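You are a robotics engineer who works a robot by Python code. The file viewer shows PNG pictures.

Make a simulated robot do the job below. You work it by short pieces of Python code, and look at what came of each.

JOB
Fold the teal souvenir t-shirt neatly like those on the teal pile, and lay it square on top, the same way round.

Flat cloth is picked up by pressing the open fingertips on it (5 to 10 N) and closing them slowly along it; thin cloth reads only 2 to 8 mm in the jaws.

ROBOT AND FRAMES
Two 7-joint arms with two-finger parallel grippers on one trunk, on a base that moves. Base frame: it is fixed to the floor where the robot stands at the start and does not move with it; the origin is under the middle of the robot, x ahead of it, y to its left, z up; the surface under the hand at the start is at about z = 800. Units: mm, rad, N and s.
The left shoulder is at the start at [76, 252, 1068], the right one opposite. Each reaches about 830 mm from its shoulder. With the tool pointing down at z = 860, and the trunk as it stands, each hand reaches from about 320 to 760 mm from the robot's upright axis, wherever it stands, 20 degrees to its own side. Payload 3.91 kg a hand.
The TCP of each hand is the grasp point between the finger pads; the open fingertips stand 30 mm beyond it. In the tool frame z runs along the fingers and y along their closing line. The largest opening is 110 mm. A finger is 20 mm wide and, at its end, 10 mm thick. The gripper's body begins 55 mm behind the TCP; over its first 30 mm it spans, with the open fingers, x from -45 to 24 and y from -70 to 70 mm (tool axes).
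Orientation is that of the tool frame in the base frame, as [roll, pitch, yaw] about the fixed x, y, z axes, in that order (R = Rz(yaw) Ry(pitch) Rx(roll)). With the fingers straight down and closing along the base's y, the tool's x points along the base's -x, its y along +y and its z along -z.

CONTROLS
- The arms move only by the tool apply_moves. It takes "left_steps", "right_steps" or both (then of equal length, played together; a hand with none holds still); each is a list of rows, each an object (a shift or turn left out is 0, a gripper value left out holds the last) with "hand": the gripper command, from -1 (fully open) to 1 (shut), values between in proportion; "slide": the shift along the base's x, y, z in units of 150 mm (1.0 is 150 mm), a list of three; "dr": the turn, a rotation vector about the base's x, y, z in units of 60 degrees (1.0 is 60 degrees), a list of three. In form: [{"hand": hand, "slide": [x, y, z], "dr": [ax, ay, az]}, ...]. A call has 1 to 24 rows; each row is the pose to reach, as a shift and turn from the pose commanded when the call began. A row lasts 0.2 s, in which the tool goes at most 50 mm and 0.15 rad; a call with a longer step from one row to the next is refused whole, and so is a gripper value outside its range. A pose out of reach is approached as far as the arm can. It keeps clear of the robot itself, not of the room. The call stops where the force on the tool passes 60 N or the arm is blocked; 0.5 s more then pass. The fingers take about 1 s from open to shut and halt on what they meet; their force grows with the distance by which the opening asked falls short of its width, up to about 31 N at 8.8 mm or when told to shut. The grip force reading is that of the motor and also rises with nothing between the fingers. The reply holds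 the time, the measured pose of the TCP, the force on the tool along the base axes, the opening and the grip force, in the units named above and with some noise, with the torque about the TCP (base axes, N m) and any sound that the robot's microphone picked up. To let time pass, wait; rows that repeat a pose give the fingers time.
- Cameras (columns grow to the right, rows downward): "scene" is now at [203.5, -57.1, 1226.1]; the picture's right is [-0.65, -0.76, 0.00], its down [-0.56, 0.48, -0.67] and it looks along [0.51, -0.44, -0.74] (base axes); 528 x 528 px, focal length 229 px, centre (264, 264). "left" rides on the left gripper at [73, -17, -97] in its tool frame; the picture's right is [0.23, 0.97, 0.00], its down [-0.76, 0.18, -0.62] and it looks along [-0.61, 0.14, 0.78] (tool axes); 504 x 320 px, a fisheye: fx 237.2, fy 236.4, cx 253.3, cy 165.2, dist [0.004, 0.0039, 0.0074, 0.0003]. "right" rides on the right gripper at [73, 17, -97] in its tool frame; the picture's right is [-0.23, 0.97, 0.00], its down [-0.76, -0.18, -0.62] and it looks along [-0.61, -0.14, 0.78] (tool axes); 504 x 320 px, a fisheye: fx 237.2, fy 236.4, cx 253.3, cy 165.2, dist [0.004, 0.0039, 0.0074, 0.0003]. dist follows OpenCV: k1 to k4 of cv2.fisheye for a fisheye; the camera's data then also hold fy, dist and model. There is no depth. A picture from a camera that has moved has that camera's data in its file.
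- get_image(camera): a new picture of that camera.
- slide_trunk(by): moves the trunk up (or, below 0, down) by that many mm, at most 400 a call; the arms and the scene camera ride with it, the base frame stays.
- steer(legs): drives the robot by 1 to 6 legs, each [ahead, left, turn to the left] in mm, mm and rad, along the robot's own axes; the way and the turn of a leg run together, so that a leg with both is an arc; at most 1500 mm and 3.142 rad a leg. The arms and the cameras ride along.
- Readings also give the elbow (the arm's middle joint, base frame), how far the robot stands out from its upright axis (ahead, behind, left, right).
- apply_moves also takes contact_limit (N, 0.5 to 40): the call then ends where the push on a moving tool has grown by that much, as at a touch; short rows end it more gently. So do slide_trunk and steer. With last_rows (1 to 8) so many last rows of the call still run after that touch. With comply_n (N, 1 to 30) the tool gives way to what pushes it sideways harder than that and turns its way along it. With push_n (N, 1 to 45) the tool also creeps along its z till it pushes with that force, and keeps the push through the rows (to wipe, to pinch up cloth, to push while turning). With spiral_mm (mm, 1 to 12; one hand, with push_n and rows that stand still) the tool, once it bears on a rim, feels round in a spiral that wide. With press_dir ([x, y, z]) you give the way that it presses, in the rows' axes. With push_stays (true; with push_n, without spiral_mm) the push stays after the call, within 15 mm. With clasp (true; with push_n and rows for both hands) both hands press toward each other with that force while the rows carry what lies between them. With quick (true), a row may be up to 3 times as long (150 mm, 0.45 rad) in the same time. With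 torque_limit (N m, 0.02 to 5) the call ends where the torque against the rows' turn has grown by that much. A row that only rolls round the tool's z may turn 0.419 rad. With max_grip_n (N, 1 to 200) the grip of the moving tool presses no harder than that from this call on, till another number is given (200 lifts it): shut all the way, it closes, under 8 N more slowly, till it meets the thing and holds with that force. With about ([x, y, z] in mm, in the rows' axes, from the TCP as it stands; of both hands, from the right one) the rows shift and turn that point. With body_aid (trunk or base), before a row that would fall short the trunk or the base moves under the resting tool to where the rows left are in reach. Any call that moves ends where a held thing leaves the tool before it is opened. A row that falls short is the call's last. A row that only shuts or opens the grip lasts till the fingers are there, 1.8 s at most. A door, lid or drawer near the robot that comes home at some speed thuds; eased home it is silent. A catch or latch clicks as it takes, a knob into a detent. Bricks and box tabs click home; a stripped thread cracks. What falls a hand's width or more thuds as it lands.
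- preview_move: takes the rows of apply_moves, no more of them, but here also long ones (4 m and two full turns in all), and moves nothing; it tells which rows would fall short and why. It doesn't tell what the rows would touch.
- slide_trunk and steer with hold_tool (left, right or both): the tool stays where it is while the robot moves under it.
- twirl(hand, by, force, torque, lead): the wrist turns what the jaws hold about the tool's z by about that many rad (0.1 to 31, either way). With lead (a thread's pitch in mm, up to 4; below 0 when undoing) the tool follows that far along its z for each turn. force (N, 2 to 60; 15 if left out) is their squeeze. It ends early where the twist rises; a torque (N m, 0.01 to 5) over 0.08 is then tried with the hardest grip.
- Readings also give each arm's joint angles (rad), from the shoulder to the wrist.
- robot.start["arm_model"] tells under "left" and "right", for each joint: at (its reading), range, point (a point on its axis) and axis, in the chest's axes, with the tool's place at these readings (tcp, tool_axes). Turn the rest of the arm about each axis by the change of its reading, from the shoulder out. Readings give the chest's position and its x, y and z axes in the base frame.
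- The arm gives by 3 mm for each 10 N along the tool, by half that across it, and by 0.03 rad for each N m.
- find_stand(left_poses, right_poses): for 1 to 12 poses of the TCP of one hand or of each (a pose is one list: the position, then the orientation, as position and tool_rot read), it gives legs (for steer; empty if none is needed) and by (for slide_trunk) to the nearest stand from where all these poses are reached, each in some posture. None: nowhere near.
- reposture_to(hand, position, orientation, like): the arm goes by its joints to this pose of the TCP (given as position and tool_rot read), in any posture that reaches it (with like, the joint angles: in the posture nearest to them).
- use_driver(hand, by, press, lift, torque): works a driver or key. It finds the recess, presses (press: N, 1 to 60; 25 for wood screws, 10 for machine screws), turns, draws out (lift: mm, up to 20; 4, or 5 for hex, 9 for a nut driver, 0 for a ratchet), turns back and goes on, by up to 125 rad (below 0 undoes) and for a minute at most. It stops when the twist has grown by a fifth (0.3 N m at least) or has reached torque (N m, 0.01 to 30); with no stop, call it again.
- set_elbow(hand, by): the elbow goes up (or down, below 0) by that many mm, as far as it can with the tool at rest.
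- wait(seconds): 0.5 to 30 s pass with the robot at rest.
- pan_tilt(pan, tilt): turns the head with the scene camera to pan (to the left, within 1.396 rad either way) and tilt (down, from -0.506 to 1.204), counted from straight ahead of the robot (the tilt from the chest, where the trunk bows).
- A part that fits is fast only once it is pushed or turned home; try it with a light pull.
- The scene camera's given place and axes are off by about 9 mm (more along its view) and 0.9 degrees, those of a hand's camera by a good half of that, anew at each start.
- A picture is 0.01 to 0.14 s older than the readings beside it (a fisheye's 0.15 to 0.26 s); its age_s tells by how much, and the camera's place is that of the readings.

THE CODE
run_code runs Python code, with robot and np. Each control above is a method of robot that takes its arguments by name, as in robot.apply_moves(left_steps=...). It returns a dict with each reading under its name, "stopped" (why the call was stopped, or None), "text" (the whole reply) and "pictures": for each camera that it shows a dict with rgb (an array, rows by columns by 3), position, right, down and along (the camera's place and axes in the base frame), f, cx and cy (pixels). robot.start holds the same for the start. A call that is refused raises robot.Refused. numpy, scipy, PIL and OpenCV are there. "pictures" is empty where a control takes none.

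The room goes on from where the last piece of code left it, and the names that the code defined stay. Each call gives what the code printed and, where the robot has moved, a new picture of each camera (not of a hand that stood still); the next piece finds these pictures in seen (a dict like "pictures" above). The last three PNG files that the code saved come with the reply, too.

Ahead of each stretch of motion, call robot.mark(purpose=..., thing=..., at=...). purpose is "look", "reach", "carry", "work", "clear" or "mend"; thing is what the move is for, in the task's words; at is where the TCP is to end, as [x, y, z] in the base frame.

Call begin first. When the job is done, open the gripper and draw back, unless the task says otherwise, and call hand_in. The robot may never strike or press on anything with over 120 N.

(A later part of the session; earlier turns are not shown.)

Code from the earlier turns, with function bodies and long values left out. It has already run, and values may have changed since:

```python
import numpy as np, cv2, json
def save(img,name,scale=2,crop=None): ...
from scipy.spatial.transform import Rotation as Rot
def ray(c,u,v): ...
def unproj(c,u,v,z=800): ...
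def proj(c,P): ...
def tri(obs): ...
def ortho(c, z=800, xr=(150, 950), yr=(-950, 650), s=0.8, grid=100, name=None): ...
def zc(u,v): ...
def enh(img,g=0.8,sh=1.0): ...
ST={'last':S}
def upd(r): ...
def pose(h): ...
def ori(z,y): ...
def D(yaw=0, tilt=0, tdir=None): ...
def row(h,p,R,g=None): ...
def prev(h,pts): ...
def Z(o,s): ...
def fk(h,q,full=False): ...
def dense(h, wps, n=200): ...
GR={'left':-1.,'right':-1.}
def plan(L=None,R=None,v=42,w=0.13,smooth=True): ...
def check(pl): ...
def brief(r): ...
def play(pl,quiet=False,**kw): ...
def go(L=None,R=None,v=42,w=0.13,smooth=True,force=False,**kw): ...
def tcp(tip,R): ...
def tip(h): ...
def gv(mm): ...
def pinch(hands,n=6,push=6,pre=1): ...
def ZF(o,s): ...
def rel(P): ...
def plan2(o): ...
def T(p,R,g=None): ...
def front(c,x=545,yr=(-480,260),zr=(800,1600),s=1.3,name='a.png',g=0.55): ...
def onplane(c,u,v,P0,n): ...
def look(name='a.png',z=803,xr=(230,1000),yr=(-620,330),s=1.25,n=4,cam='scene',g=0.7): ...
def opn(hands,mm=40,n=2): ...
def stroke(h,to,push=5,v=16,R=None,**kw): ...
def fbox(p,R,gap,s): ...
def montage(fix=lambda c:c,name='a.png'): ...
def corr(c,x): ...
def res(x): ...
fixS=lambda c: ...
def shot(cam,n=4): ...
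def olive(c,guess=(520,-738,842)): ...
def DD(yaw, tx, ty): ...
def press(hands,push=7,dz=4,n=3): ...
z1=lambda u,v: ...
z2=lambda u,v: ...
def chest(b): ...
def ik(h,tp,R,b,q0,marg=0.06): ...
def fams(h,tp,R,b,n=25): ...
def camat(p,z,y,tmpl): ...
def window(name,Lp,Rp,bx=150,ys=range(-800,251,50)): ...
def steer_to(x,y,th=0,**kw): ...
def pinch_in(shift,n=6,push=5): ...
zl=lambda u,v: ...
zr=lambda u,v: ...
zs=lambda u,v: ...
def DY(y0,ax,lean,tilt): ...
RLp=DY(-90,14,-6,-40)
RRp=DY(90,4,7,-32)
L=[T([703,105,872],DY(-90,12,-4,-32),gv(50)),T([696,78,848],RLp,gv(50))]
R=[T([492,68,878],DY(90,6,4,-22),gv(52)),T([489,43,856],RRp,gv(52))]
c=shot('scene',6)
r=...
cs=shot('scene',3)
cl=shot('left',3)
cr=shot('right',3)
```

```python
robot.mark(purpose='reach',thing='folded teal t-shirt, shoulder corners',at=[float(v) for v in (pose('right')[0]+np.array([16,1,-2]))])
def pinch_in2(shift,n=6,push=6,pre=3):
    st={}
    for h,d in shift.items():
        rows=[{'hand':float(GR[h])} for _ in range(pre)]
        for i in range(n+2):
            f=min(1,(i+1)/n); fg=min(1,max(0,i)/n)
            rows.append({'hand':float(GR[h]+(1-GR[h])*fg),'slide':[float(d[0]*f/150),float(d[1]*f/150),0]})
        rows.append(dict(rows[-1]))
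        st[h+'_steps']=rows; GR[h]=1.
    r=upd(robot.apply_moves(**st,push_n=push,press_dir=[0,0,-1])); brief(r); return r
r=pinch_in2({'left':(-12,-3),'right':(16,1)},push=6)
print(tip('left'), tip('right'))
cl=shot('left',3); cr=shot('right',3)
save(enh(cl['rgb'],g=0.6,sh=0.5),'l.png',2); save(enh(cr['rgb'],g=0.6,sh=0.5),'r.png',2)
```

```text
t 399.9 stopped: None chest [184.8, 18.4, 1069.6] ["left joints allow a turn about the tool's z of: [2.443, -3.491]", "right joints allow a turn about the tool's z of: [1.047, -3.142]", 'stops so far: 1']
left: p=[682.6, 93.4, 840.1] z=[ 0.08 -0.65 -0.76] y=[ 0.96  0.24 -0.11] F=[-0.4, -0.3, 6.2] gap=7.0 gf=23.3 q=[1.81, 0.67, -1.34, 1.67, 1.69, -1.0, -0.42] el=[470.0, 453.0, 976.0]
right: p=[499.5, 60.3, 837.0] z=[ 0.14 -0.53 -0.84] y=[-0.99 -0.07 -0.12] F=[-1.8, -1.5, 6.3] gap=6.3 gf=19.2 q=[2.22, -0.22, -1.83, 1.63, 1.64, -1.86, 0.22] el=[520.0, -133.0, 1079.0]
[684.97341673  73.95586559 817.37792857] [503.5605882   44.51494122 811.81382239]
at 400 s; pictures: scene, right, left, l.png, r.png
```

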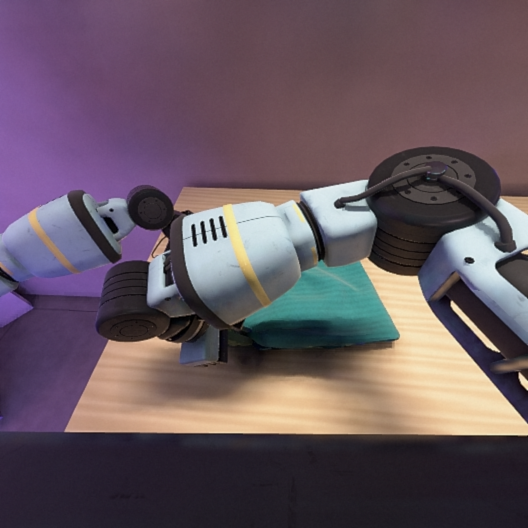

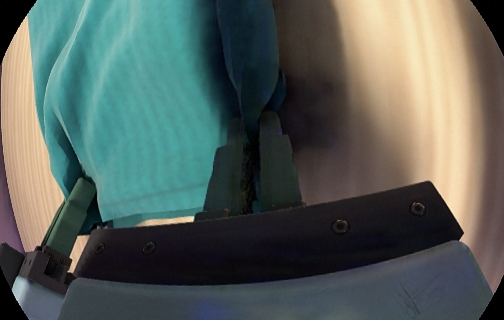

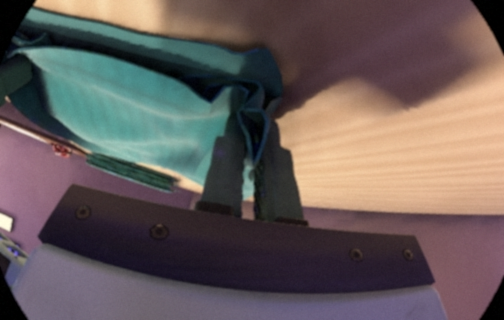

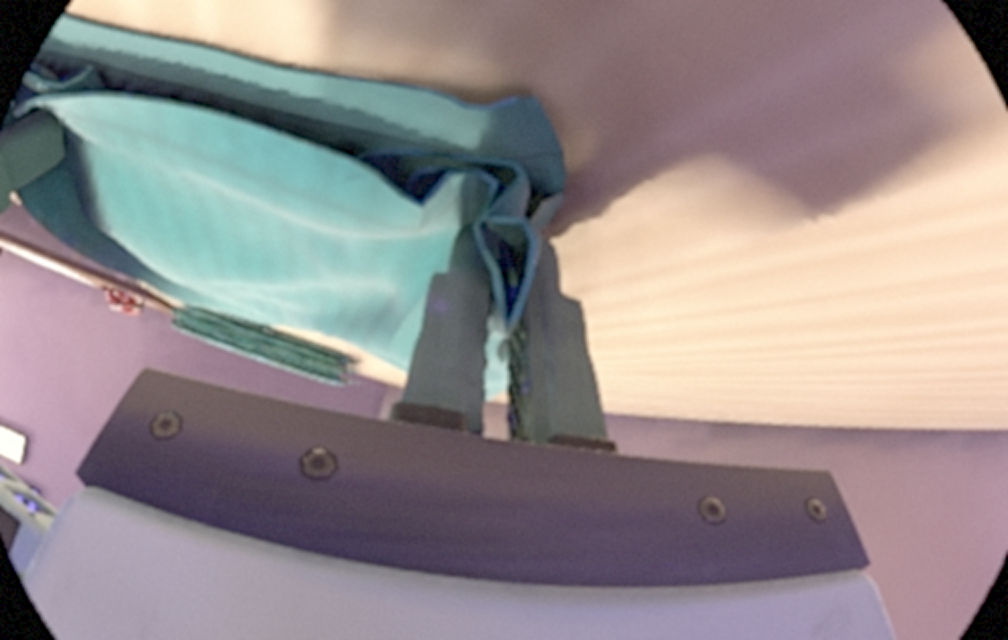

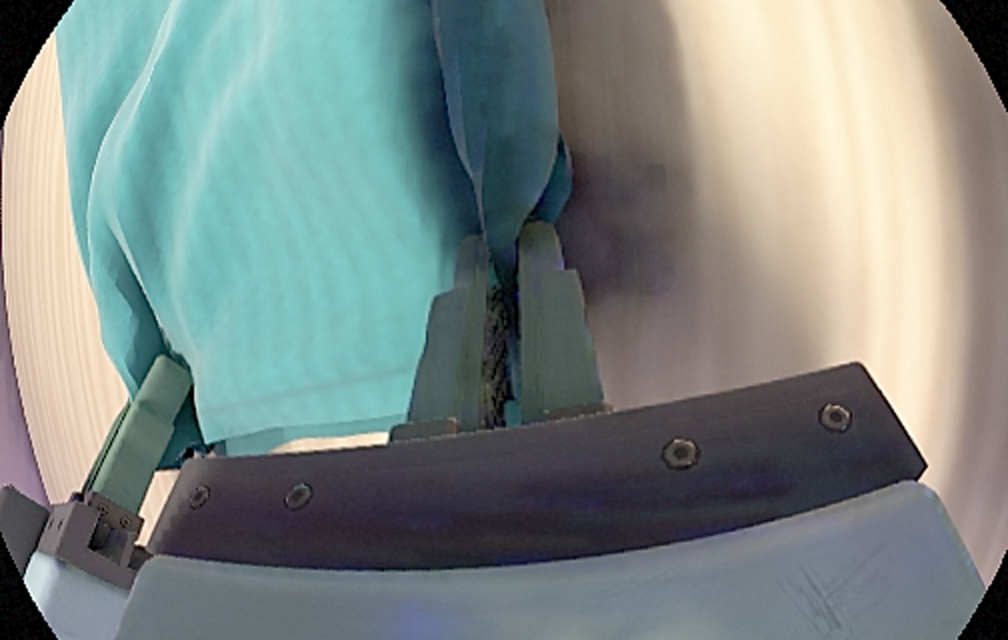

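```python
uax=np.array([np.cos(np.radians(8.5)),np.sin(np.radians(8.5)),0]); ufold=np.array([np.sin(np.radians(8.5)),-np.cos(np.radians(8.5)),0])
tl,tr=tip('left'),tip('right')
L1=tl+ufold*12+uax*5+np.array([0,0,52]); R1=tr+ufold*12-uax*5+np.array([0,0,55])
robot.mark(purpose='carry',thing='folded teal t-shirt',at=[float(v) for v in tcp(R1,RRp)])
r=go(L=[T(L1,RLp,1.)],R=[T(R1,RRp,1.)],v=18)
cl=shot('left',3); cr=shot('right',3)
save(enh(cl['rgb'],g=0.6,sh=0.5),'l.png',2); save(enh(cr['rgb'],g=0.6,sh=0.5),'r.png',2)
```

```text
t 401.1 stopped: None chest [185.6, 18.7, 1070.3] ["left joints allow a turn about the tool's z of: [2.618, -4.014]", "right joints allow a turn about the tool's z of: [0.175, -3.142]", 'stops so far: 1']
left: p=[689.5, 82.7, 889.7] z=[ 0.08 -0.64 -0.77] y=[ 0.96  0.24 -0.11] F=[-0.2, -0.1, -0.4] gap=6.9 gf=22.7 q=[1.9, 0.63, -1.31, 1.66, 1.72, -1.08, -0.36] el=[483.0, 443.0, 1001.0]
right: p=[496.8, 47.5, 889.9] z=[ 0.14 -0.52 -0.84] y=[-0.99 -0.07 -0.12] F=[0.2, -1.1, 0.9] gap=6.2 gf=18.5 q=[2.4, -0.18, -1.8, 1.72, 1.79, -1.83, 0.22] el=[516.0, -147.0, 1135.0]
at 402 s; pictures: scene, right, left, l.png, r.png
```

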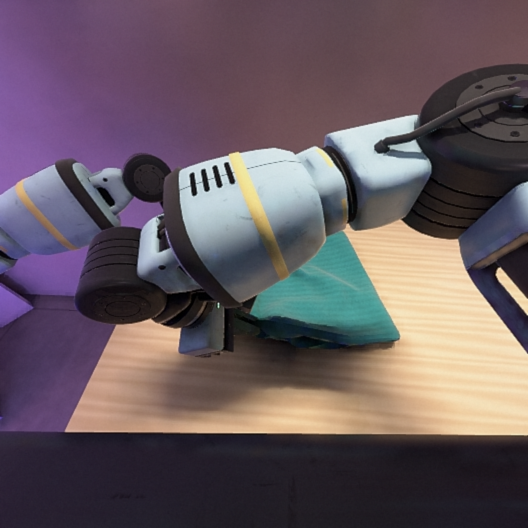

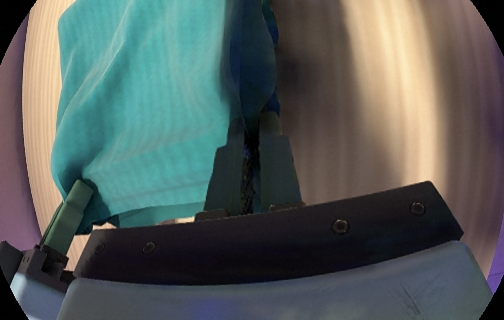

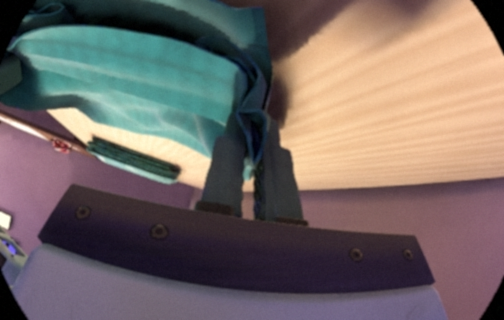

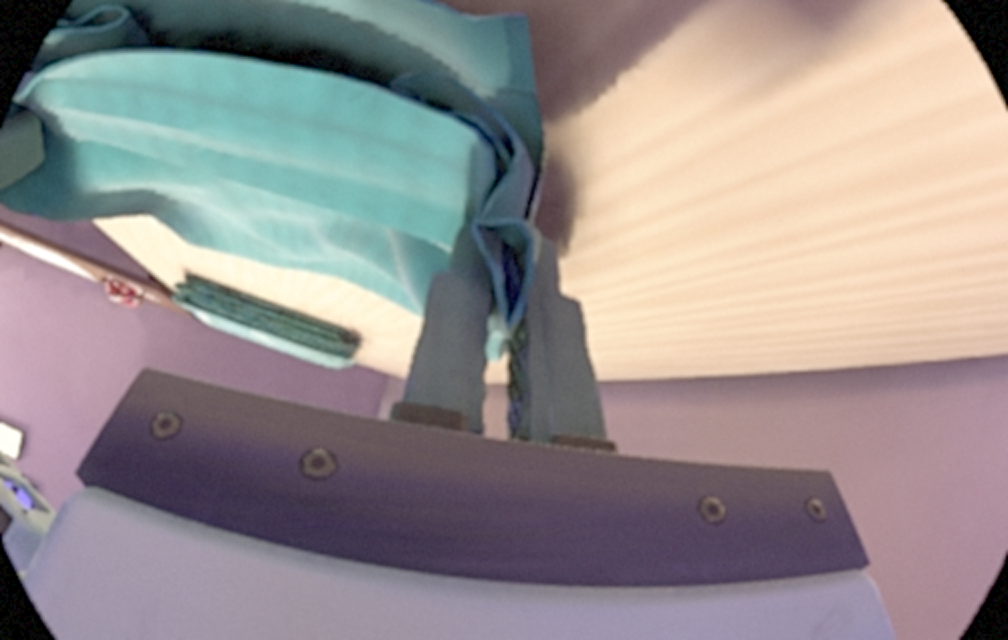

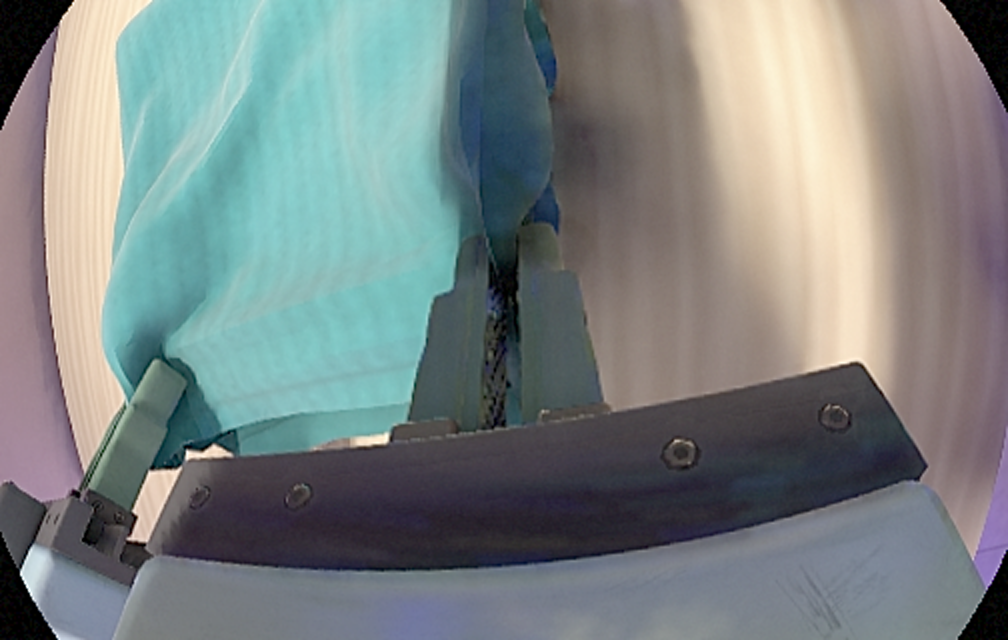

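```python
cs=shot('scene',5); cl=shot('left',5); cr=shot('right',5)
save(enh(cs['rgb'],g=0.45,sh=0.6),'s.png',5,(200,270,410,380))
save(enh(cl['rgb'],g=0.5,sh=0.6),'l.png',4,(0,0,300,180))
for z in (803,820,840,860):
    print(z, np.round(unproj(cl,264,8,z)))
```

```text
803 [666.  99. 803.]
820 [663. 113. 820.]
840 [660. 129. 840.]
860 [657. 145. 860.]
at 402 s; pictures: s.png, l.png
```

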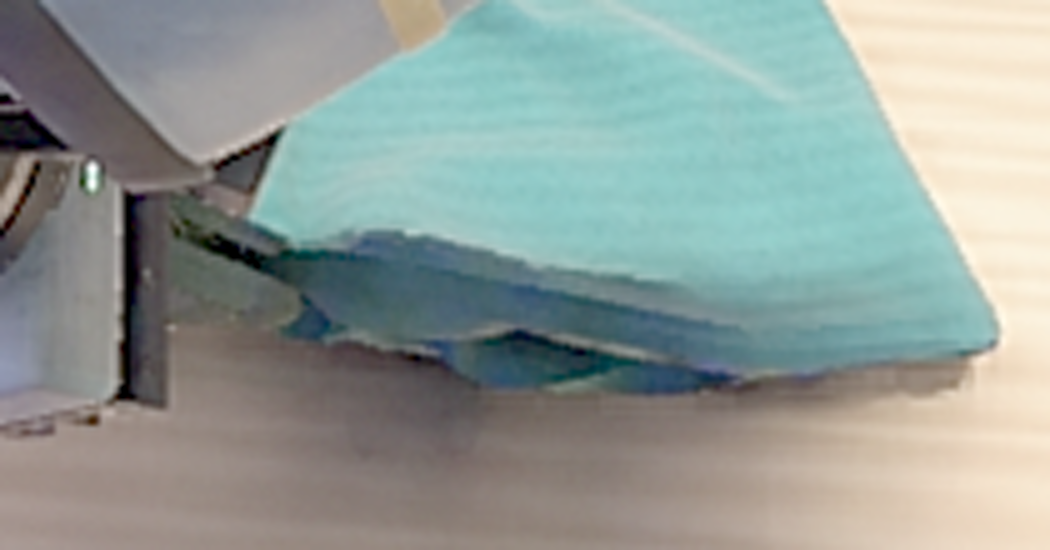

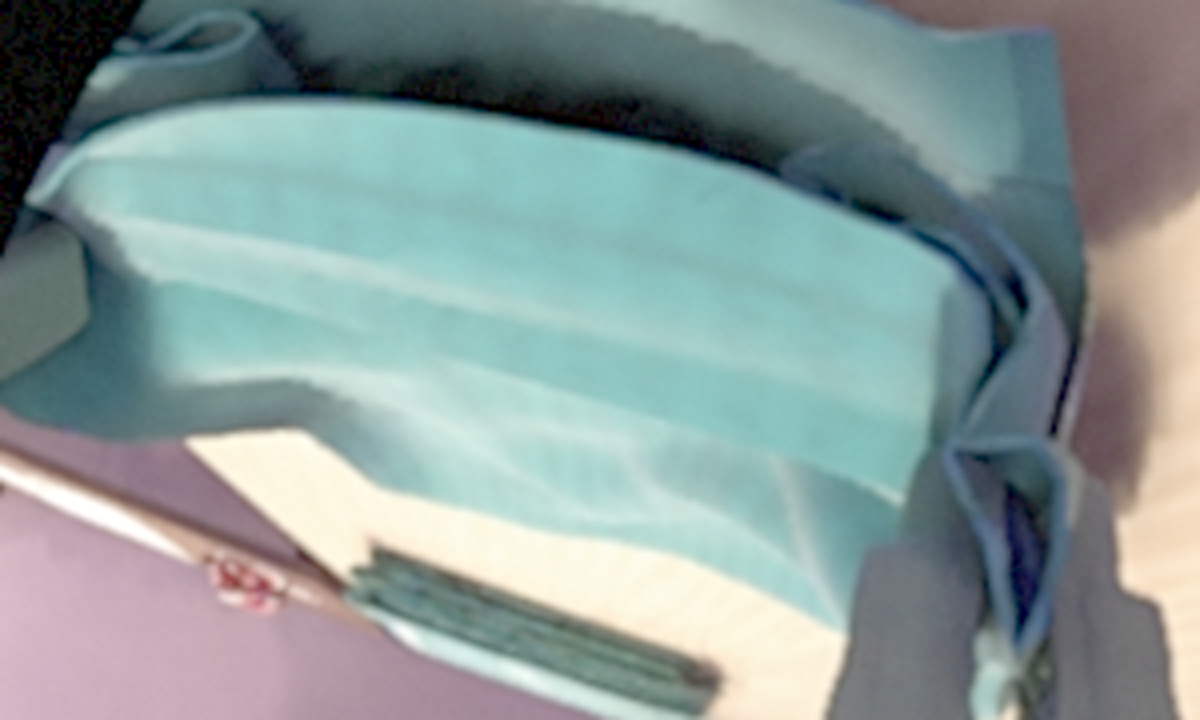

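```python
def pk(c,psi,tl,tr,hw=97,dl=5.5,dr=-4.5,ll=-6,lr=7):
    u=np.array([np.cos(np.radians(psi)),np.sin(np.radians(psi)),0]); c=np.array(c,float)
    return (c+u*hw+np.array([0,0,2]),DY(-90,psi+dl,ll,tl)),(c-u*hw,DY(90,psi+dr,lr,tr))
tl,tr=tip('left'),tip('right'); print(tl,tr,np.linalg.norm(tl-tr),np.degrees(np.arctan2(*(tl-tr)[1::-1])))
def trace(wps,b,qL0=None,qR0=None):
    q={'left':np.array(ST['last']['left_joint angles']) if qL0 is None else qL0,'right':np.array(ST['last']['right_joint angles']) if qR0 is None else qR0}
    for w in wps:
        Lp,Rp=pk(*w); o=str(w)
        P={}
        for h,(tp,R) in (('left',Lp),('right',Rp)):
            q[h],e,a,pts=ik(h,tp,R,b,q[h]); P[h]=pts
            o+=f"\n   {h[0]} e={e:.0f} a={a:.0f} q={np.round(q[h],2).tolist()} el={np.round(pts[3]).tolist()} wr={np.round(pts[5]).tolist()}"
        print(o)
    return q
b=(124.7,17,0)
wps=[((600,10,930),9,-28,-22),((603,-35,1000),14,-14,-10),((600,-70,1070),26,0,2),((590,-90,1130),45,14,14),((570,-90,1170),68,28,28),((550,-85,1180),90,38,38)]
q=trace(wps,b)
```

```text
[691.76249696  63.60641111 866.67140971] [500.98384576  31.96282357 864.5802136 ] 193.3964412471882 9.417650997162289
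((600, 10, 930), 9, -28, -22)
   l e=0 a=0 q=[2.12, 0.43, -1.35, 1.5, 1.75, -1.33, -0.23] el=[519.0, 379.0, 1061.0] wr=[690.0, 130.0, 1125.0]
   r e=0 a=0 q=[2.49, 0.07, -1.64, 1.92, 1.83, -1.81, 0.18] el=[517.0, -228.0, 1172.0] wr=[473.0, 75.0, 1132.0]
((603, -35, 1000), 14, -14, -10)
   l e=0 a=0 q=[2.34, 0.15, -1.39, 1.17, 1.82, -1.61, -0.14] el=[529.0, 289.0, 1130.0] wr=[700.0, 46.0, 1214.0]
   r e=0 a=0 q=[2.53, 0.38, -1.45, 2.07, 1.9, -1.79, -0.02] el=[496.0, -332.0, 1186.0] wr=[477.0, -25.0, 1215.0]
((600, -70, 1070), 26, 0, 2)
   l e=0 a=0 q=[2.51, -0.15, -1.42, 0.69, 1.86, -1.92, -0.09] el=[504.0, 190.0, 1183.0] wr=[707.0, -15.0, 1291.0]
   r e=0 a=0 q=[2.52, 0.65, -1.23, 2.06, 2.03, -1.82, -0.42] el=[460.0, -414.0, 1174.0] wr=[491.0, -130.0, 1288.0]
((590, -90, 1130), 45, 14, 14)
   l e=14 a=5 q=[2.85, -0.3, -2.33, 0.52, 2.8, -1.95, -0.0] el=[452.0, 148.0, 1248.0] wr=[691.0, -24.0, 1339.0]
   r e=0 a=0 q=[2.45, 0.75, -1.05, 1.83, 2.21, -1.94, -0.92] el=[446.0, -444.0, 1154.0] wr=[536.0, -216.0, 1342.0]
((570, -90, 1170), 68, 28, 28)
   l e=24 a=10 q=[2.91, -0.08, -2.06, 0.83, 2.8, -1.95, 0.6] el=[451.0, 216.0, 1278.0] wr=[672.0, 17.0, 1358.0]
   r e=0 a=0 q=[2.83, 0.73, -1.65, 1.48, 2.62, -1.95, -1.66] el=[411.0, -435.0, 1228.0] wr=[616.0, -247.0, 1363.0]
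((550, -85, 1180), 90, 38, 38)
   l e=11 a=5 q=[2.76, 0.12, -1.7, 1.03, 2.8, -1.95, 1.26] el=[477.0, 278.0, 1251.0] wr=[667.0, 56.0, 1350.0]
   r e=27 a=10 q=[2.91, 0.62, -1.93, 1.39, 2.79, -1.95, -2.13] el=[417.0, -405.0, 1252.0] wr=[655.0, -227.0, 1336.0]
at 402 s; pictures: none, as the robot has not moved
```

```python
qL0=np.array([2.5,0.3,-1.5,1.2,2.3,-1.8,1.0]); qR0=np.array([2.6,0.7,-1.5,1.5,2.5,-1.9,-1.9])
for z in (1165,1100,1030,960):
  for dx in (340,380,420,460):
    s=f'z {z} dx {dx}: '
    for t in (10,20,30,40,50):
        Lp,Rp=pk((124.7+dx,17,z),90,t,t,dl=0,dr=0)
        e=[ik(h,tp,R,b,q0)[1:3] for h,(tp,R),q0 in (('left',Lp,qL0),('right',Rp,qR0))]
        s+=f' {t}:'+''.join('LR'[i] if e[i][0]<2 and e[i][1]<1 else '-' for i in range(2))
    print(s)
def P6(tp,R): return [float(v) for v in list(tcp(tp,R))+list(R.as_euler('xyz'))]
for t in (30,45,55):
    Lp,Rp=pk((124.7+380,17,1170),90,t,t,dl=0,dr=0)
    print(t,robot.find_stand(left_poses=[P6(*Lp)],right_poses=[P6(*Rp)])['text'])
```

```text
z 1165 dx 340:  10:LR 20:LR 30:LR 40:-- 50:--
z 1165 dx 380:  10:LR 20:LR 30:LR 40:-- 50:--
z 1165 dx 420:  10:LR 20:LR 30:-- 40:-- 50:--
z 1165 dx 460:  10:LR 20:LR 30:-- 40:-- 50:--
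z 1100 dx 340:  10:LR 20:LR 30:LR 40:LR 50:LR
z 1100 dx 380:  10:LR 20:LR 30:LR 40:LR 50:--
z 1100 dx 420:  10:LR 20:LR 30:LR 40:LR 50:--
z 1100 dx 460:  10:LR 20:LR 30:LR 40:-- 50:--
z 1030 dx 340:  10:LR 20:LR 30:LR 40:LR 50:LR
z 1030 dx 380:  10:LR 20:LR 30:LR 40:LR 50:LR
z 1030 dx 420:  10:LR 20:LR 30:LR 40:LR 50:LR
z 1030 dx 460:  10:LR 20:LR 30:LR 40:LR 50:--
z 960 dx 340:  10:LR 20:LR 30:LR 40:LR 50:LR
z 960 dx 380:  10:LR 20:LR 30:LR 40:LR 50:LR
z 960 dx 420:  10:LR 20:LR 30:LR 40:LR 50:LR
z 960 dx 460:  10:LR 20:LR 30:LR 40:LR 50:LR
30 legs: []
by: 100.0
45 legs: [[75.0, -75.0, 0.0]]
by: 0.0
55 legs: [[75.0, -150.0, 0.0]]
by: 100.0
at 402 s; pictures: scene
```

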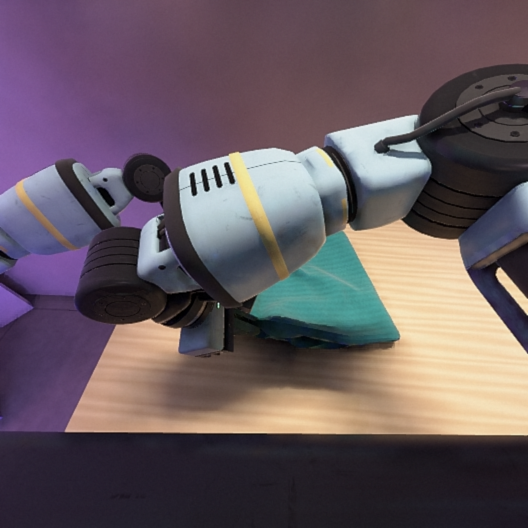

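```python
wps=[((598,18,930),10,-28,-22,98,5,-4),((592,-12,1000),18,-14,-10,99,4,-3),((575,-30,1065),33,-2,0,100,3,-2),((548,-28,1120),54,10,10,100,2,-1),((520,-12,1155),74,20,20,100,1,0),((500,8,1168),90,28,28,100,0,0)]
q=trace(wps,b)
Lw=[T(*pk(*w)[0],1.) for w in wps]; Rw=[T(*pk(*w)[1],1.) for w in wps]
pl=plan(Lw,Rw,v=28,w=0.1); print(check(pl))
```

```text
((598, 18, 930), 10, -28, -22, 98, 5, -4)
   l e=0 a=0 q=[2.12, 0.45, -1.35, 1.52, 1.75, -1.33, -0.22] el=[515.0, 388.0, 1061.0] wr=[687.0, 140.0, 1125.0]
   r e=0 a=0 q=[2.49, 0.05, -1.64, 1.91, 1.83, -1.81, 0.17] el=[517.0, -222.0, 1171.0] wr=[468.0, 80.0, 1132.0]
((592, -12, 1000), 18, -14, -10, 99, 4, -3)
   l e=0 a=0 q=[2.33, 0.26, -1.39, 1.32, 1.82, -1.61, -0.06] el=[525.0, 325.0, 1128.0] wr=[687.0, 76.0, 1214.0]
   r e=0 a=0 q=[2.53, 0.34, -1.42, 2.08, 1.89, -1.79, -0.06] el=[501.0, -317.0, 1186.0] wr=[463.0, -13.0, 1215.0]
((575, -30, 1065), 33, -2, 0, 100, 3, -2)
   l e=0 a=0 q=[2.49, 0.14, -1.41, 1.16, 1.93, -1.84, 0.18] el=[514.0, 287.0, 1180.0] wr=[673.0, 44.0, 1286.0]
   r e=0 a=0 q=[2.5, 0.56, -1.2, 2.09, 2.03, -1.82, -0.46] el=[476.0, -388.0, 1176.0] wr=[468.0, -98.0, 1283.0]
((548, -28, 1120), 54, 10, 10, 100, 2, -1)
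   l e=0 a=0 q=[2.72, 0.16, -1.62, 1.14, 2.27, -1.95, 0.5] el=[483.0, 291.0, 1241.0] wr=[651.0, 50.0, 1337.0]
   r e=0 a=0 q=[2.44, 0.61, -1.01, 1.92, 2.2, -1.93, -0.92] el=[473.0, -405.0, 1159.0] wr=[504.0, -153.0, 1335.0]
((520, -12, 1155), 74, 20, 20, 100, 1, 0)
   l e=0 a=0 q=[2.9, 0.25, -1.81, 1.27, 2.62, -1.95, 0.81] el=[446.0, 323.0, 1283.0] wr=[626.0, 86.0, 1363.0]
   r e=0 a=0 q=[2.57, 0.58, -1.2, 1.68, 2.44, -1.95, -1.42] el=[464.0, -395.0, 1193.0] wr=[558.0, -153.0, 1360.0]
((500, 8, 1168), 90, 28, 28, 100, 0, 0)
   l e=0 a=0 q=[2.91, 0.4, -1.75, 1.44, 2.76, -1.92, 1.17] el=[436.0, 372.0, 1276.0] wr=[603.0, 128.0, 1363.0]
   r e=0 a=0 q=[2.85, 0.46, -1.68, 1.47, 2.71, -1.95, -1.94] el=[439.0, -357.0, 1261.0] wr=[603.0, -116.0, 1361.0]
22 rows: right hand would fall short: row 10, 11, 12, 13, 14, 15, 16, 17, 18, 19, 20, 21, 22 (row 10: the arm would meet the robot's body; short by 10.0 mm and 0.052 rad; another posture of the arm reaches the last pose; with body_aid the robot looks for a place from which the rows are in reach)
at 402 s; pictures: scene
```

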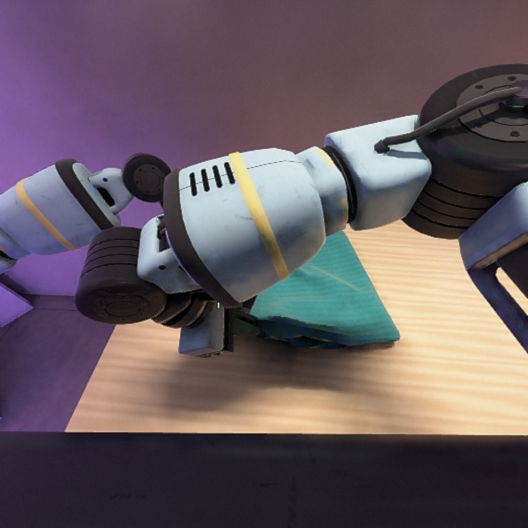

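```python
def tryp(wps,tr=False):
    if tr: trace(wps,b)
    Lw=[T(*pk(*w)[0],1.) for w in wps]; Rw=[T(*pk(*w)[1],1.) for w in wps]
    pl=plan(Lw,Rw,v=28,w=0.1); print(check(pl)); return pl
wps=[((604,18,930),13,-26,-20,98,5,-4),((608,-8,1000),25,-10,-6,99,4,-3,-6,4),((598,-22,1060),43,2,6,100,3,-2,-6,3),((570,-20,1112),63,11,14,100,2,-1,-6,4),((538,-8,1148),79,20,22,100,1,0,-6,6),((505,8,1166),90,27,27,100,0,0)]
pl=tryp(wps,True)
```

```text
((604, 18, 930), 13, -26, -20, 98, 5, -4)
   l e=0 a=0 q=[2.14, 0.45, -1.36, 1.51, 1.74, -1.35, -0.17] el=[516.0, 386.0, 1066.0] wr=[689.0, 138.0, 1129.0]
   r e=0 a=0 q=[2.48, 0.09, -1.63, 1.94, 1.79, -1.79, 0.11] el=[518.0, -237.0, 1170.0] wr=[472.0, 66.0, 1135.0]
((608, -8, 1000), 25, -10, -6, 99, 4, -3, -6, 4)
   l e=0 a=0 q=[2.35, 0.24, -1.41, 1.25, 1.81, -1.66, 0.01] el=[525.0, 319.0, 1134.0] wr=[699.0, 78.0, 1217.0]
   r e=0 a=0 q=[2.48, 0.4, -1.41, 2.03, 1.89, -1.77, -0.29] el=[500.0, -339.0, 1170.0] wr=[496.0, -34.0, 1218.0]
((598, -22, 1060), 43, 2, 6, 100, 3, -2, -6, 3)
   l e=0 a=0 q=[2.49, 0.15, -1.44, 1.1, 1.92, -1.89, 0.28] el=[515.0, 288.0, 1178.0] wr=[693.0, 57.0, 1281.0]
   r e=0 a=0 q=[2.42, 0.57, -1.2, 1.94, 2.05, -1.84, -0.78] el=[482.0, -393.0, 1153.0] wr=[531.0, -115.0, 1279.0]
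((570, -20, 1112), 63, 11, 14, 100, 2, -1, -6, 4)
   l e=0 a=0 q=[2.68, 0.2, -1.6, 1.16, 2.25, -1.95, 0.64] el=[488.0, 306.0, 1231.0] wr=[663.0, 72.0, 1329.0]
   r e=0 a=0 q=[2.46, 0.58, -1.15, 1.75, 2.22, -1.95, -1.22] el=[477.0, -395.0, 1163.0] wr=[565.0, -147.0, 1325.0]
((538, -8, 1148), 79, 20, 22, 100, 1, 0, -6, 6)
   l e=0 a=0 q=[2.85, 0.29, -1.75, 1.27, 2.56, -1.95, 0.92] el=[456.0, 334.0, 1268.0] wr=[635.0, 98.0, 1356.0]
   r e=0 a=0 q=[2.66, 0.55, -1.4, 1.56, 2.48, -1.95, -1.65] el=[460.0, -383.0, 1213.0] wr=[596.0, -143.0, 1351.0]
((505, 8, 1166), 90, 27, 27, 100, 0, 0)
   l e=0 a=0 q=[2.91, 0.4, -1.76, 1.43, 2.74, -1.92, 1.16] el=[436.0, 372.0, 1276.0] wr=[605.0, 129.0, 1363.0]
   r e=0 a=0 q=[2.84, 0.46, -1.66, 1.46, 2.69, -1.95, -1.94] el=[442.0, -357.0, 1259.0] wr=[605.0, -116.0, 1361.0]
21 rows: every row is in reach
at 402 s; pictures: scene
```

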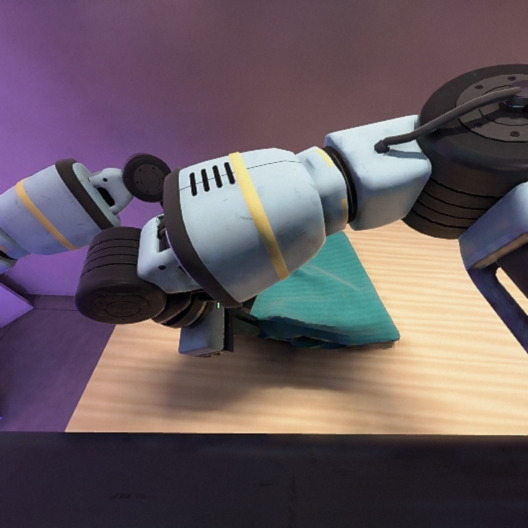

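```python
robot.mark(purpose='carry',thing='folded teal t-shirt',at=[float(v) for v in pl['right'][-1][0]])
r=play(pl)
cs=shot('scene',3); cl=shot('left',3); cr=shot('right',3)
save(enh(cs['rgb'],g=0.6,sh=0.5),'s.png',2); save(enh(cl['rgb'],g=0.6,sh=0.5),'l.png',2); save(enh(cr['rgb'],g=0.6,sh=0.5),'r.png',2)
```

```text
t 406.2 stopped: None chest [185.5, 18.7, 1071.2] ["left joints allow a turn about the tool's z of: [4.363, -1.92]", "right joints allow a turn about the tool's z of: [5.061, -1.047]", 'stops so far: 1']
left: p=[518.5, 110.4, 1194.9] z=[-0.45 -0.09 -0.89] y=[ 0.    0.99 -0.11] F=[0.1, -1.5, -0.2] gap=6.6 gf=21.8 q=[2.74, 0.41, -1.52, 1.43, 2.62, -1.98, 1.31] el=[462.0, 374.0, 1244.0]
right: p=[518.6, -94.9, 1193.3] z=[-0.46  0.11 -0.88] y=[-0.   -0.99 -0.12] F=[0.3, 1.9, -1.0] gap=5.5 gf=31.1 q=[2.7, 0.47, -1.46, 1.46, 2.6, -2.01, -1.82] el=[462.0, -356.0, 1230.0]
at 408 s; pictures: scene, right, left, s.png, l.png, r.png
```

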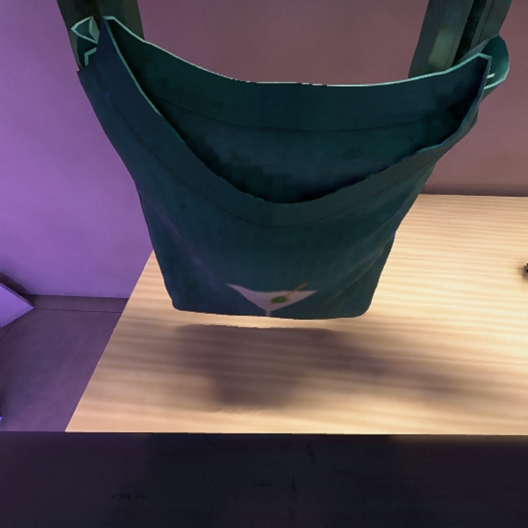

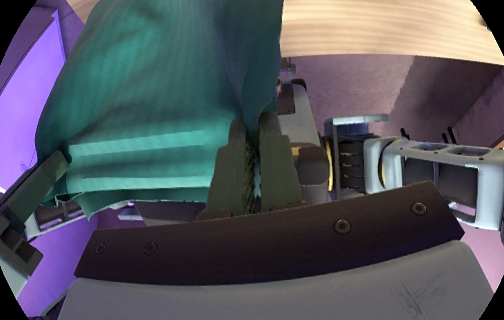

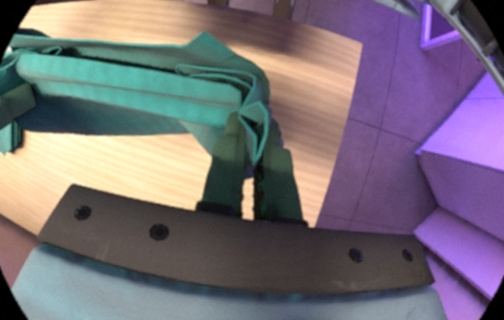

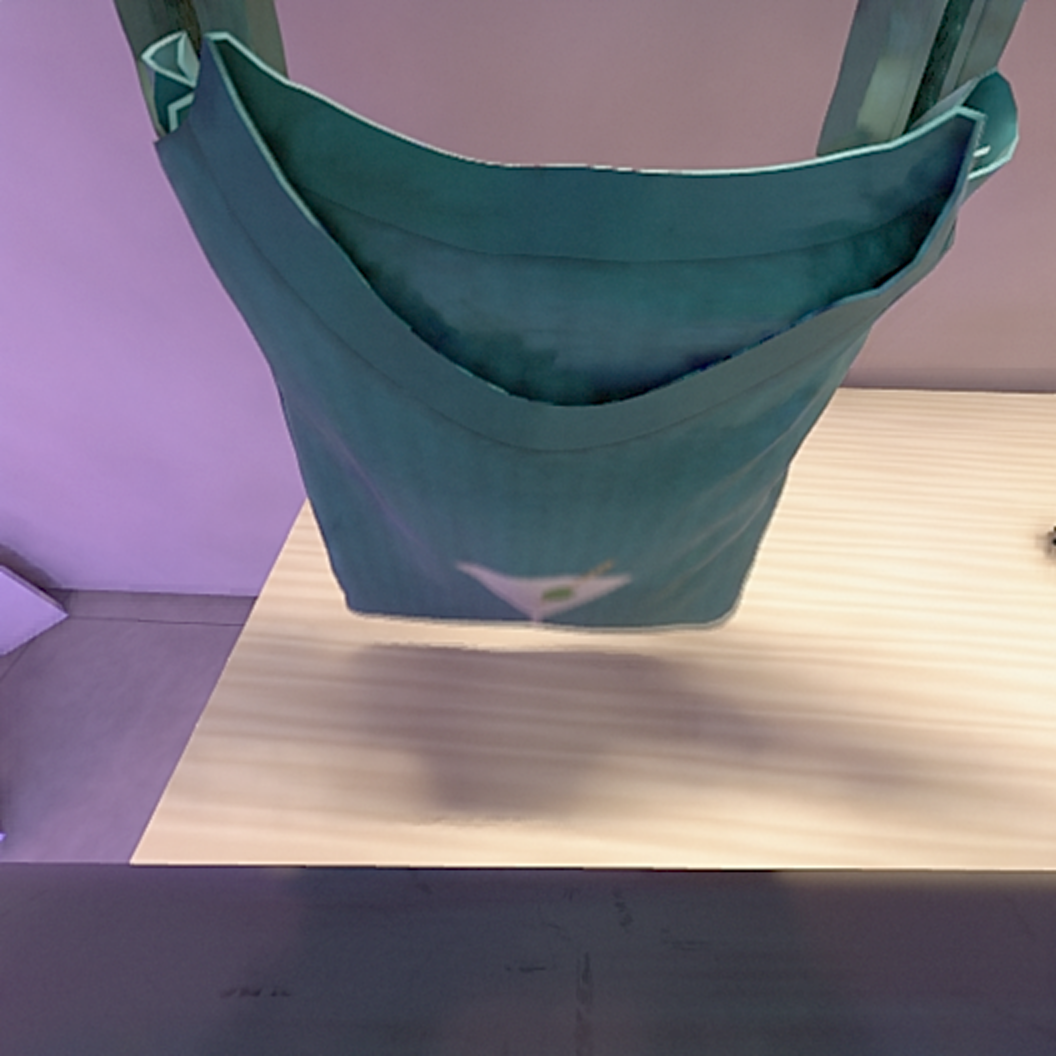

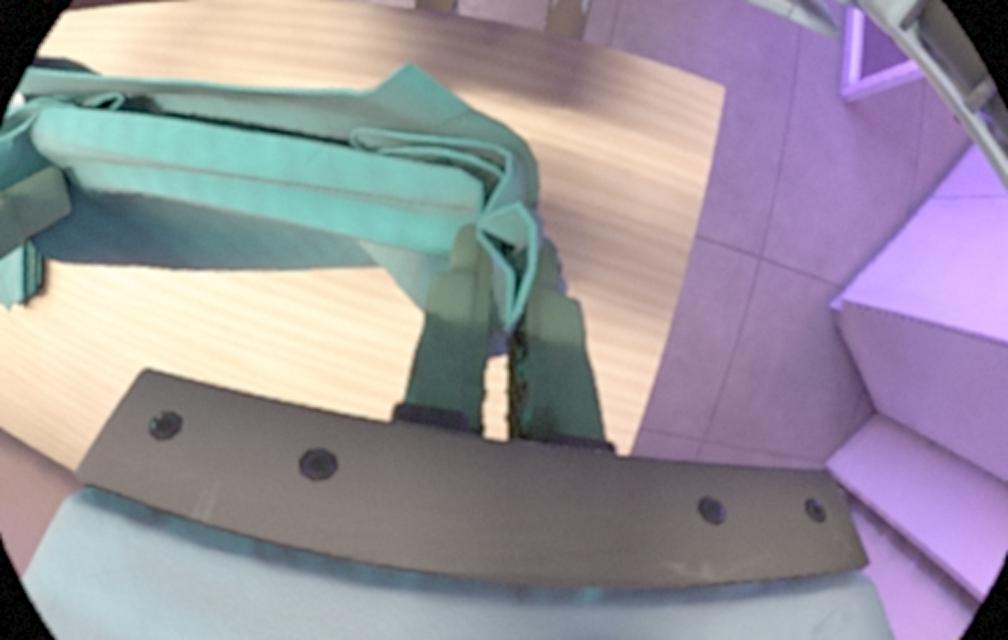

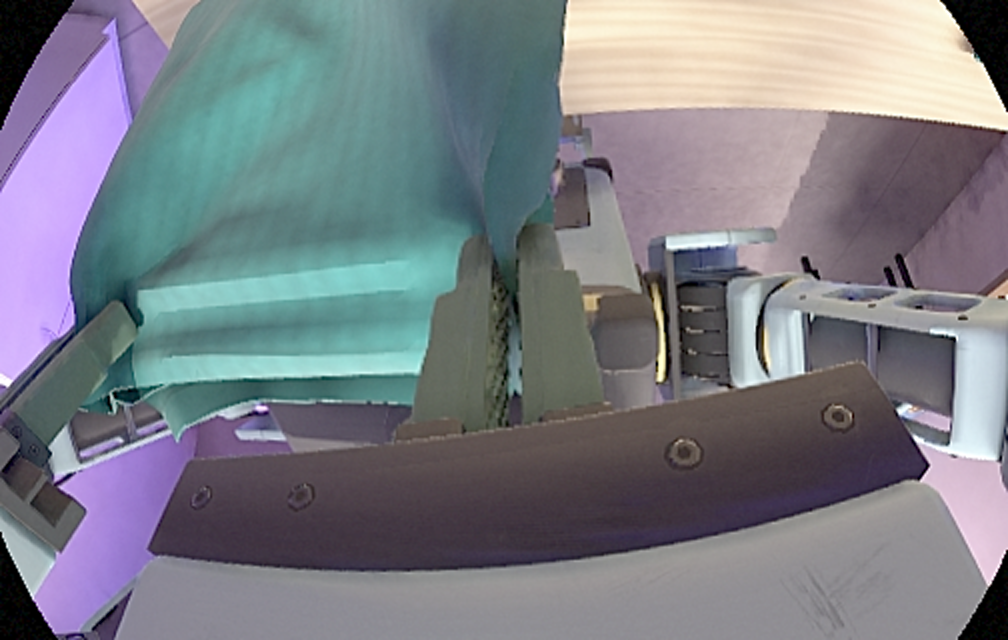

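```python
def onx(c,u,v,x):
    d=ray(c,u,v); p=np.array(c['position']); return p+d*((x-p[0])/d[0])
print(cs['position'],tip('left'),tip('right'))
for x in (490,505,520,535):
    print(x,[np.round(onx(cs,u,v,x)).tolist() for u,v in ((174,308),(270,314),(367,315))])
# neck points: left one seen in scene and left cam
print(tri([(cs,107,17),(cl,206,32)]))
print(tri([(cs,488,56),(cl,13,34)]))
for z in (800,851): print(np.round(unproj(cl,np.array([2,20,20]),np.array([153,152,125]),z)))
```

```text
[ 338.21968487   18.67240046 1222.03903349] [ 505.04503651  107.59383082 1168.23374094] [ 504.92260425  -91.58596426 1166.80573623]
490 [[490.0, 137.0, 951.0], [490.0, 9.0, 934.0], [490.0, -127.0, 930.0]]
505 [[505.0, 149.0, 924.0], [505.0, 9.0, 905.0], [505.0, -141.0, 901.0]]
520 [[520.0, 161.0, 898.0], [520.0, 8.0, 877.0], [520.0, -155.0, 872.0]]
535 [[535.0, 172.0, 871.0], [535.0, 7.0, 848.0], [535.0, -170.0, 843.0]]
(array([ 463.8,   77.5, 1215.7]), array([0.9, 0.9]))
(array([ 460.1,  -71.9, 1206.5]), array([1.2, 1.2]))
[[ 729. -748.  800.]
 [ 704. -624.  800.]
 [ 616. -626.  800.]]
[[ 706. -663.  851.]
 [ 684. -552.  851.]
 [ 605. -554.  851.]]
at 408 s; pictures: none, as the robot has not moved
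```

```python
robot.mark(purpose='carry',thing='folded teal t-shirt, to the teal pile',at=[384.,-826.,1193.])
r=steer_to(-10,-714,0)
cs=shot('scene',4); cl=shot('left',3); cr=shot('right',3)
save(enh(cs['rgb'],g=0.6,sh=0.5),'s.png',2); save(enh(cl['rgb'],g=0.6,sh=0.5),'l.png',2); save(enh(cr['rgb'],g=0.6,sh=0.5),'r.png',2)
print(tip('left'),tip('right'))
```

```text
t 415.3 stopped: None chest [49.9, -718.1, 1071.3] ['stops so far: 1']
left: p=[383.4, -626.3, 1194.2] z=[-0.45 -0.09 -0.89] y=[ 0.    0.99 -0.11] F=[0.2, -1.0, -0.5] gap=6.6 gf=22.1 q=[2.74, 0.41, -1.52, 1.43, 2.62, -1.98, 1.3] el=[327.0, -363.0, 1243.0]
right: p=[383.4, -831.8, 1192.9] z=[-0.45  0.11 -0.88] y=[-0.01 -0.99 -0.12] F=[-0.1, 2.4, -1.3] gap=5.5 gf=31.1 q=[2.7, 0.47, -1.46, 1.46, 2.6, -2.01, -1.82] el=[327.0, -1094.0, 1230.0]
[-9.9, -722.7, 0.002]
[ 369.88623354 -629.07618533 1167.56035077] [ 369.78518738 -828.50153397 1166.37158129]
at 416 s; pictures: scene, right, left, s.png, l.png, r.png
```

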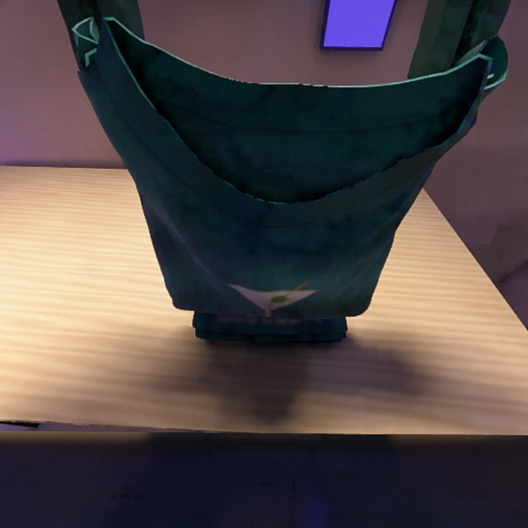

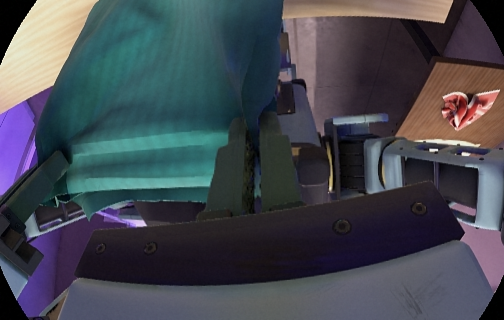

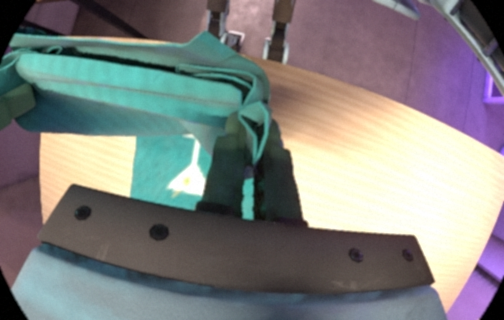

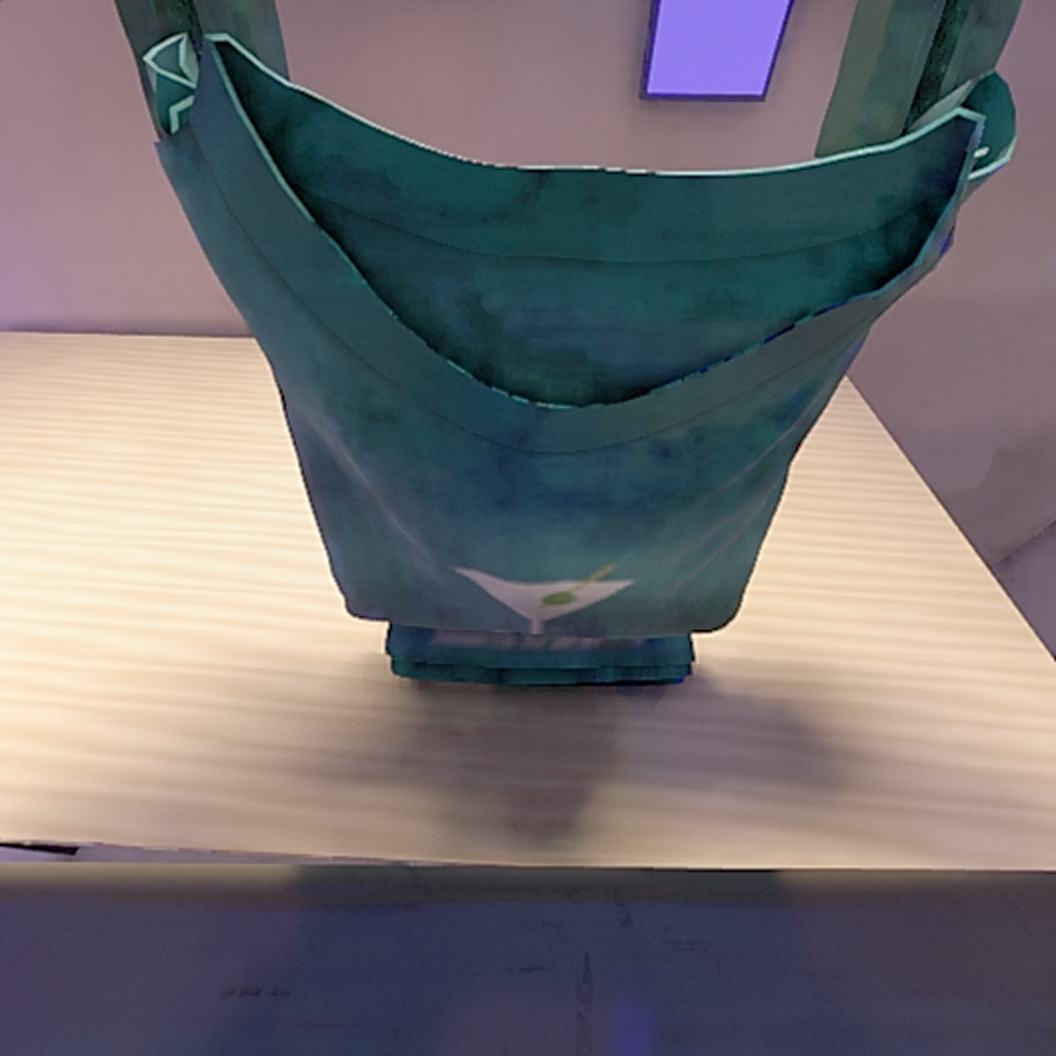

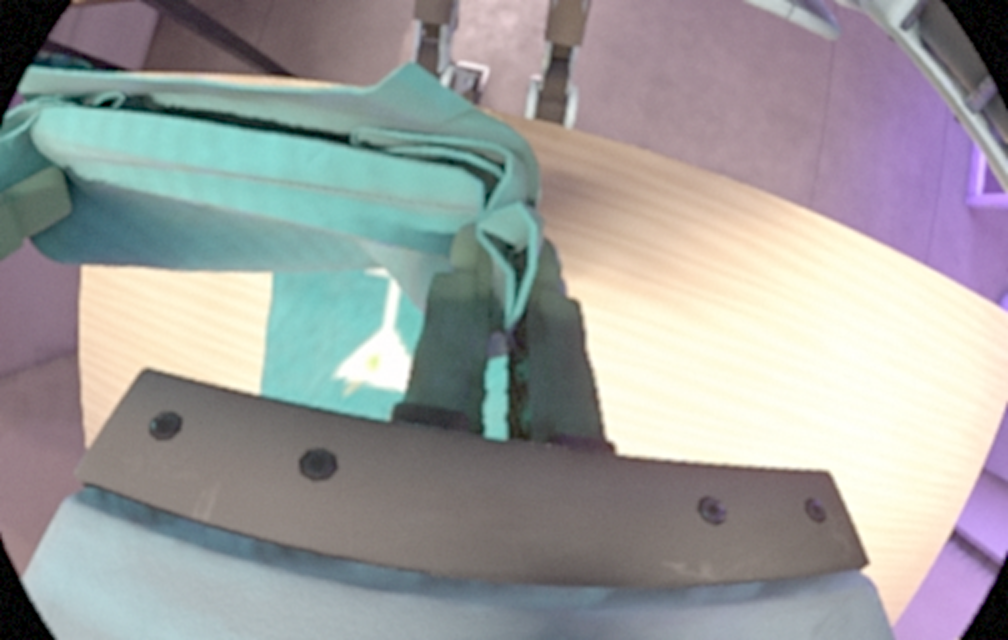

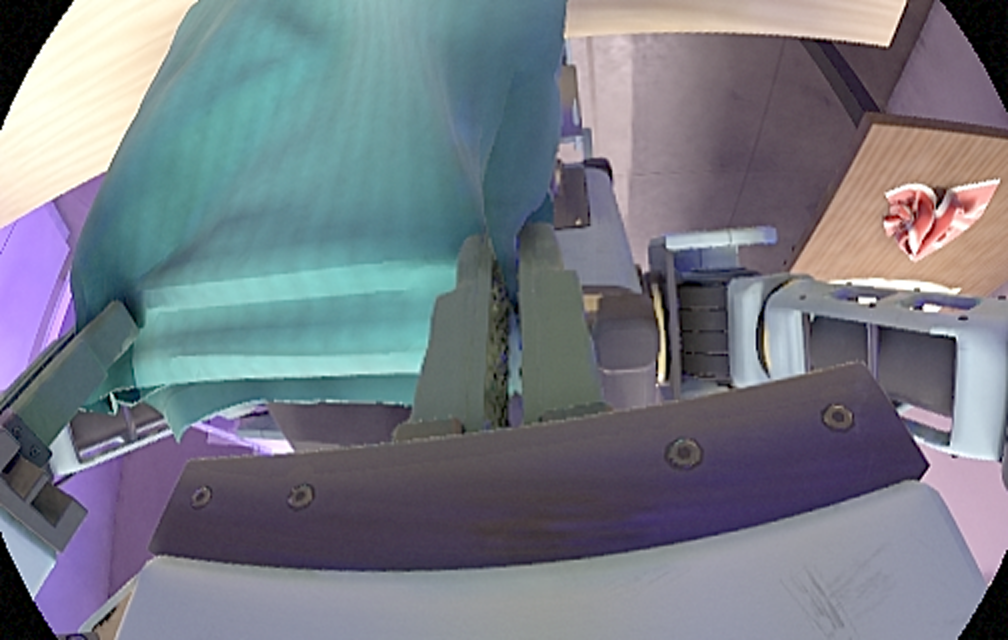

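```python
cs=shot('scene',8)
save(enh(cs['rgb'],g=0.45,sh=0.6),'s.png',5,(160,270,380,360))
print(cs['position'])
print('pile top near',np.round(unproj(cs,np.array([193,347]),np.array([326,329]),851)).tolist())
print('pile bottom near',np.round(unproj(cs,np.array([198,270,345]),np.array([338,342,341]),801)).tolist())
for x in (360,370,380,390):
    print(x,[np.round(onx(cs,u,v,x)).tolist() for u,v in ((173,307),(270,316),(370,313))])
cl=shot('left',5)
print('left cam pile right edge',np.round(unproj(cl,np.array([136,131]),np.array([137,196]),851)).tolist())
print('glass stem',np.round(unproj(cl,np.array([195,194]),np.array([138,165]),851)).tolist())
ortho(dict(cl,rgb=enh(cl['rgb'],g=1.2,sh=0.5)),z=851,xr=(250,800),yr=(-1000,-450),s=1.6,grid=50,name='a.png')
```

```text
[ 202.81971142 -718.52625596 1222.03903349]
pile top near [[376.0, -597.0, 851.0], [369.0, -861.0, 851.0]]
pile bottom near [[375.0, -595.0, 801.0], [367.0, -731.0, 801.0], [368.0, -871.0, 801.0]]
360 [[360.0, -595.0, 944.0], [360.0, -728.0, 917.0], [360.0, -871.0, 925.0]]
370 [[370.0, -587.0, 927.0], [370.0, -729.0, 898.0], [370.0, -881.0, 907.0]]
380 [[380.0, -580.0, 909.0], [380.0, -729.0, 878.0], [380.0, -891.0, 888.0]]
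390 [[390.0, -572.0, 891.0], [390.0, -730.0, 859.0], [390.0, -901.0, 869.0]]
left cam pile right edge [[442.0, -870.0, 851.0], [577.0, -871.0, 851.0]]
glass stem [[421.0, -739.0, 851.0], [476.0, -732.0, 851.0]]
at 416 s; pictures: s.png, a.png
```

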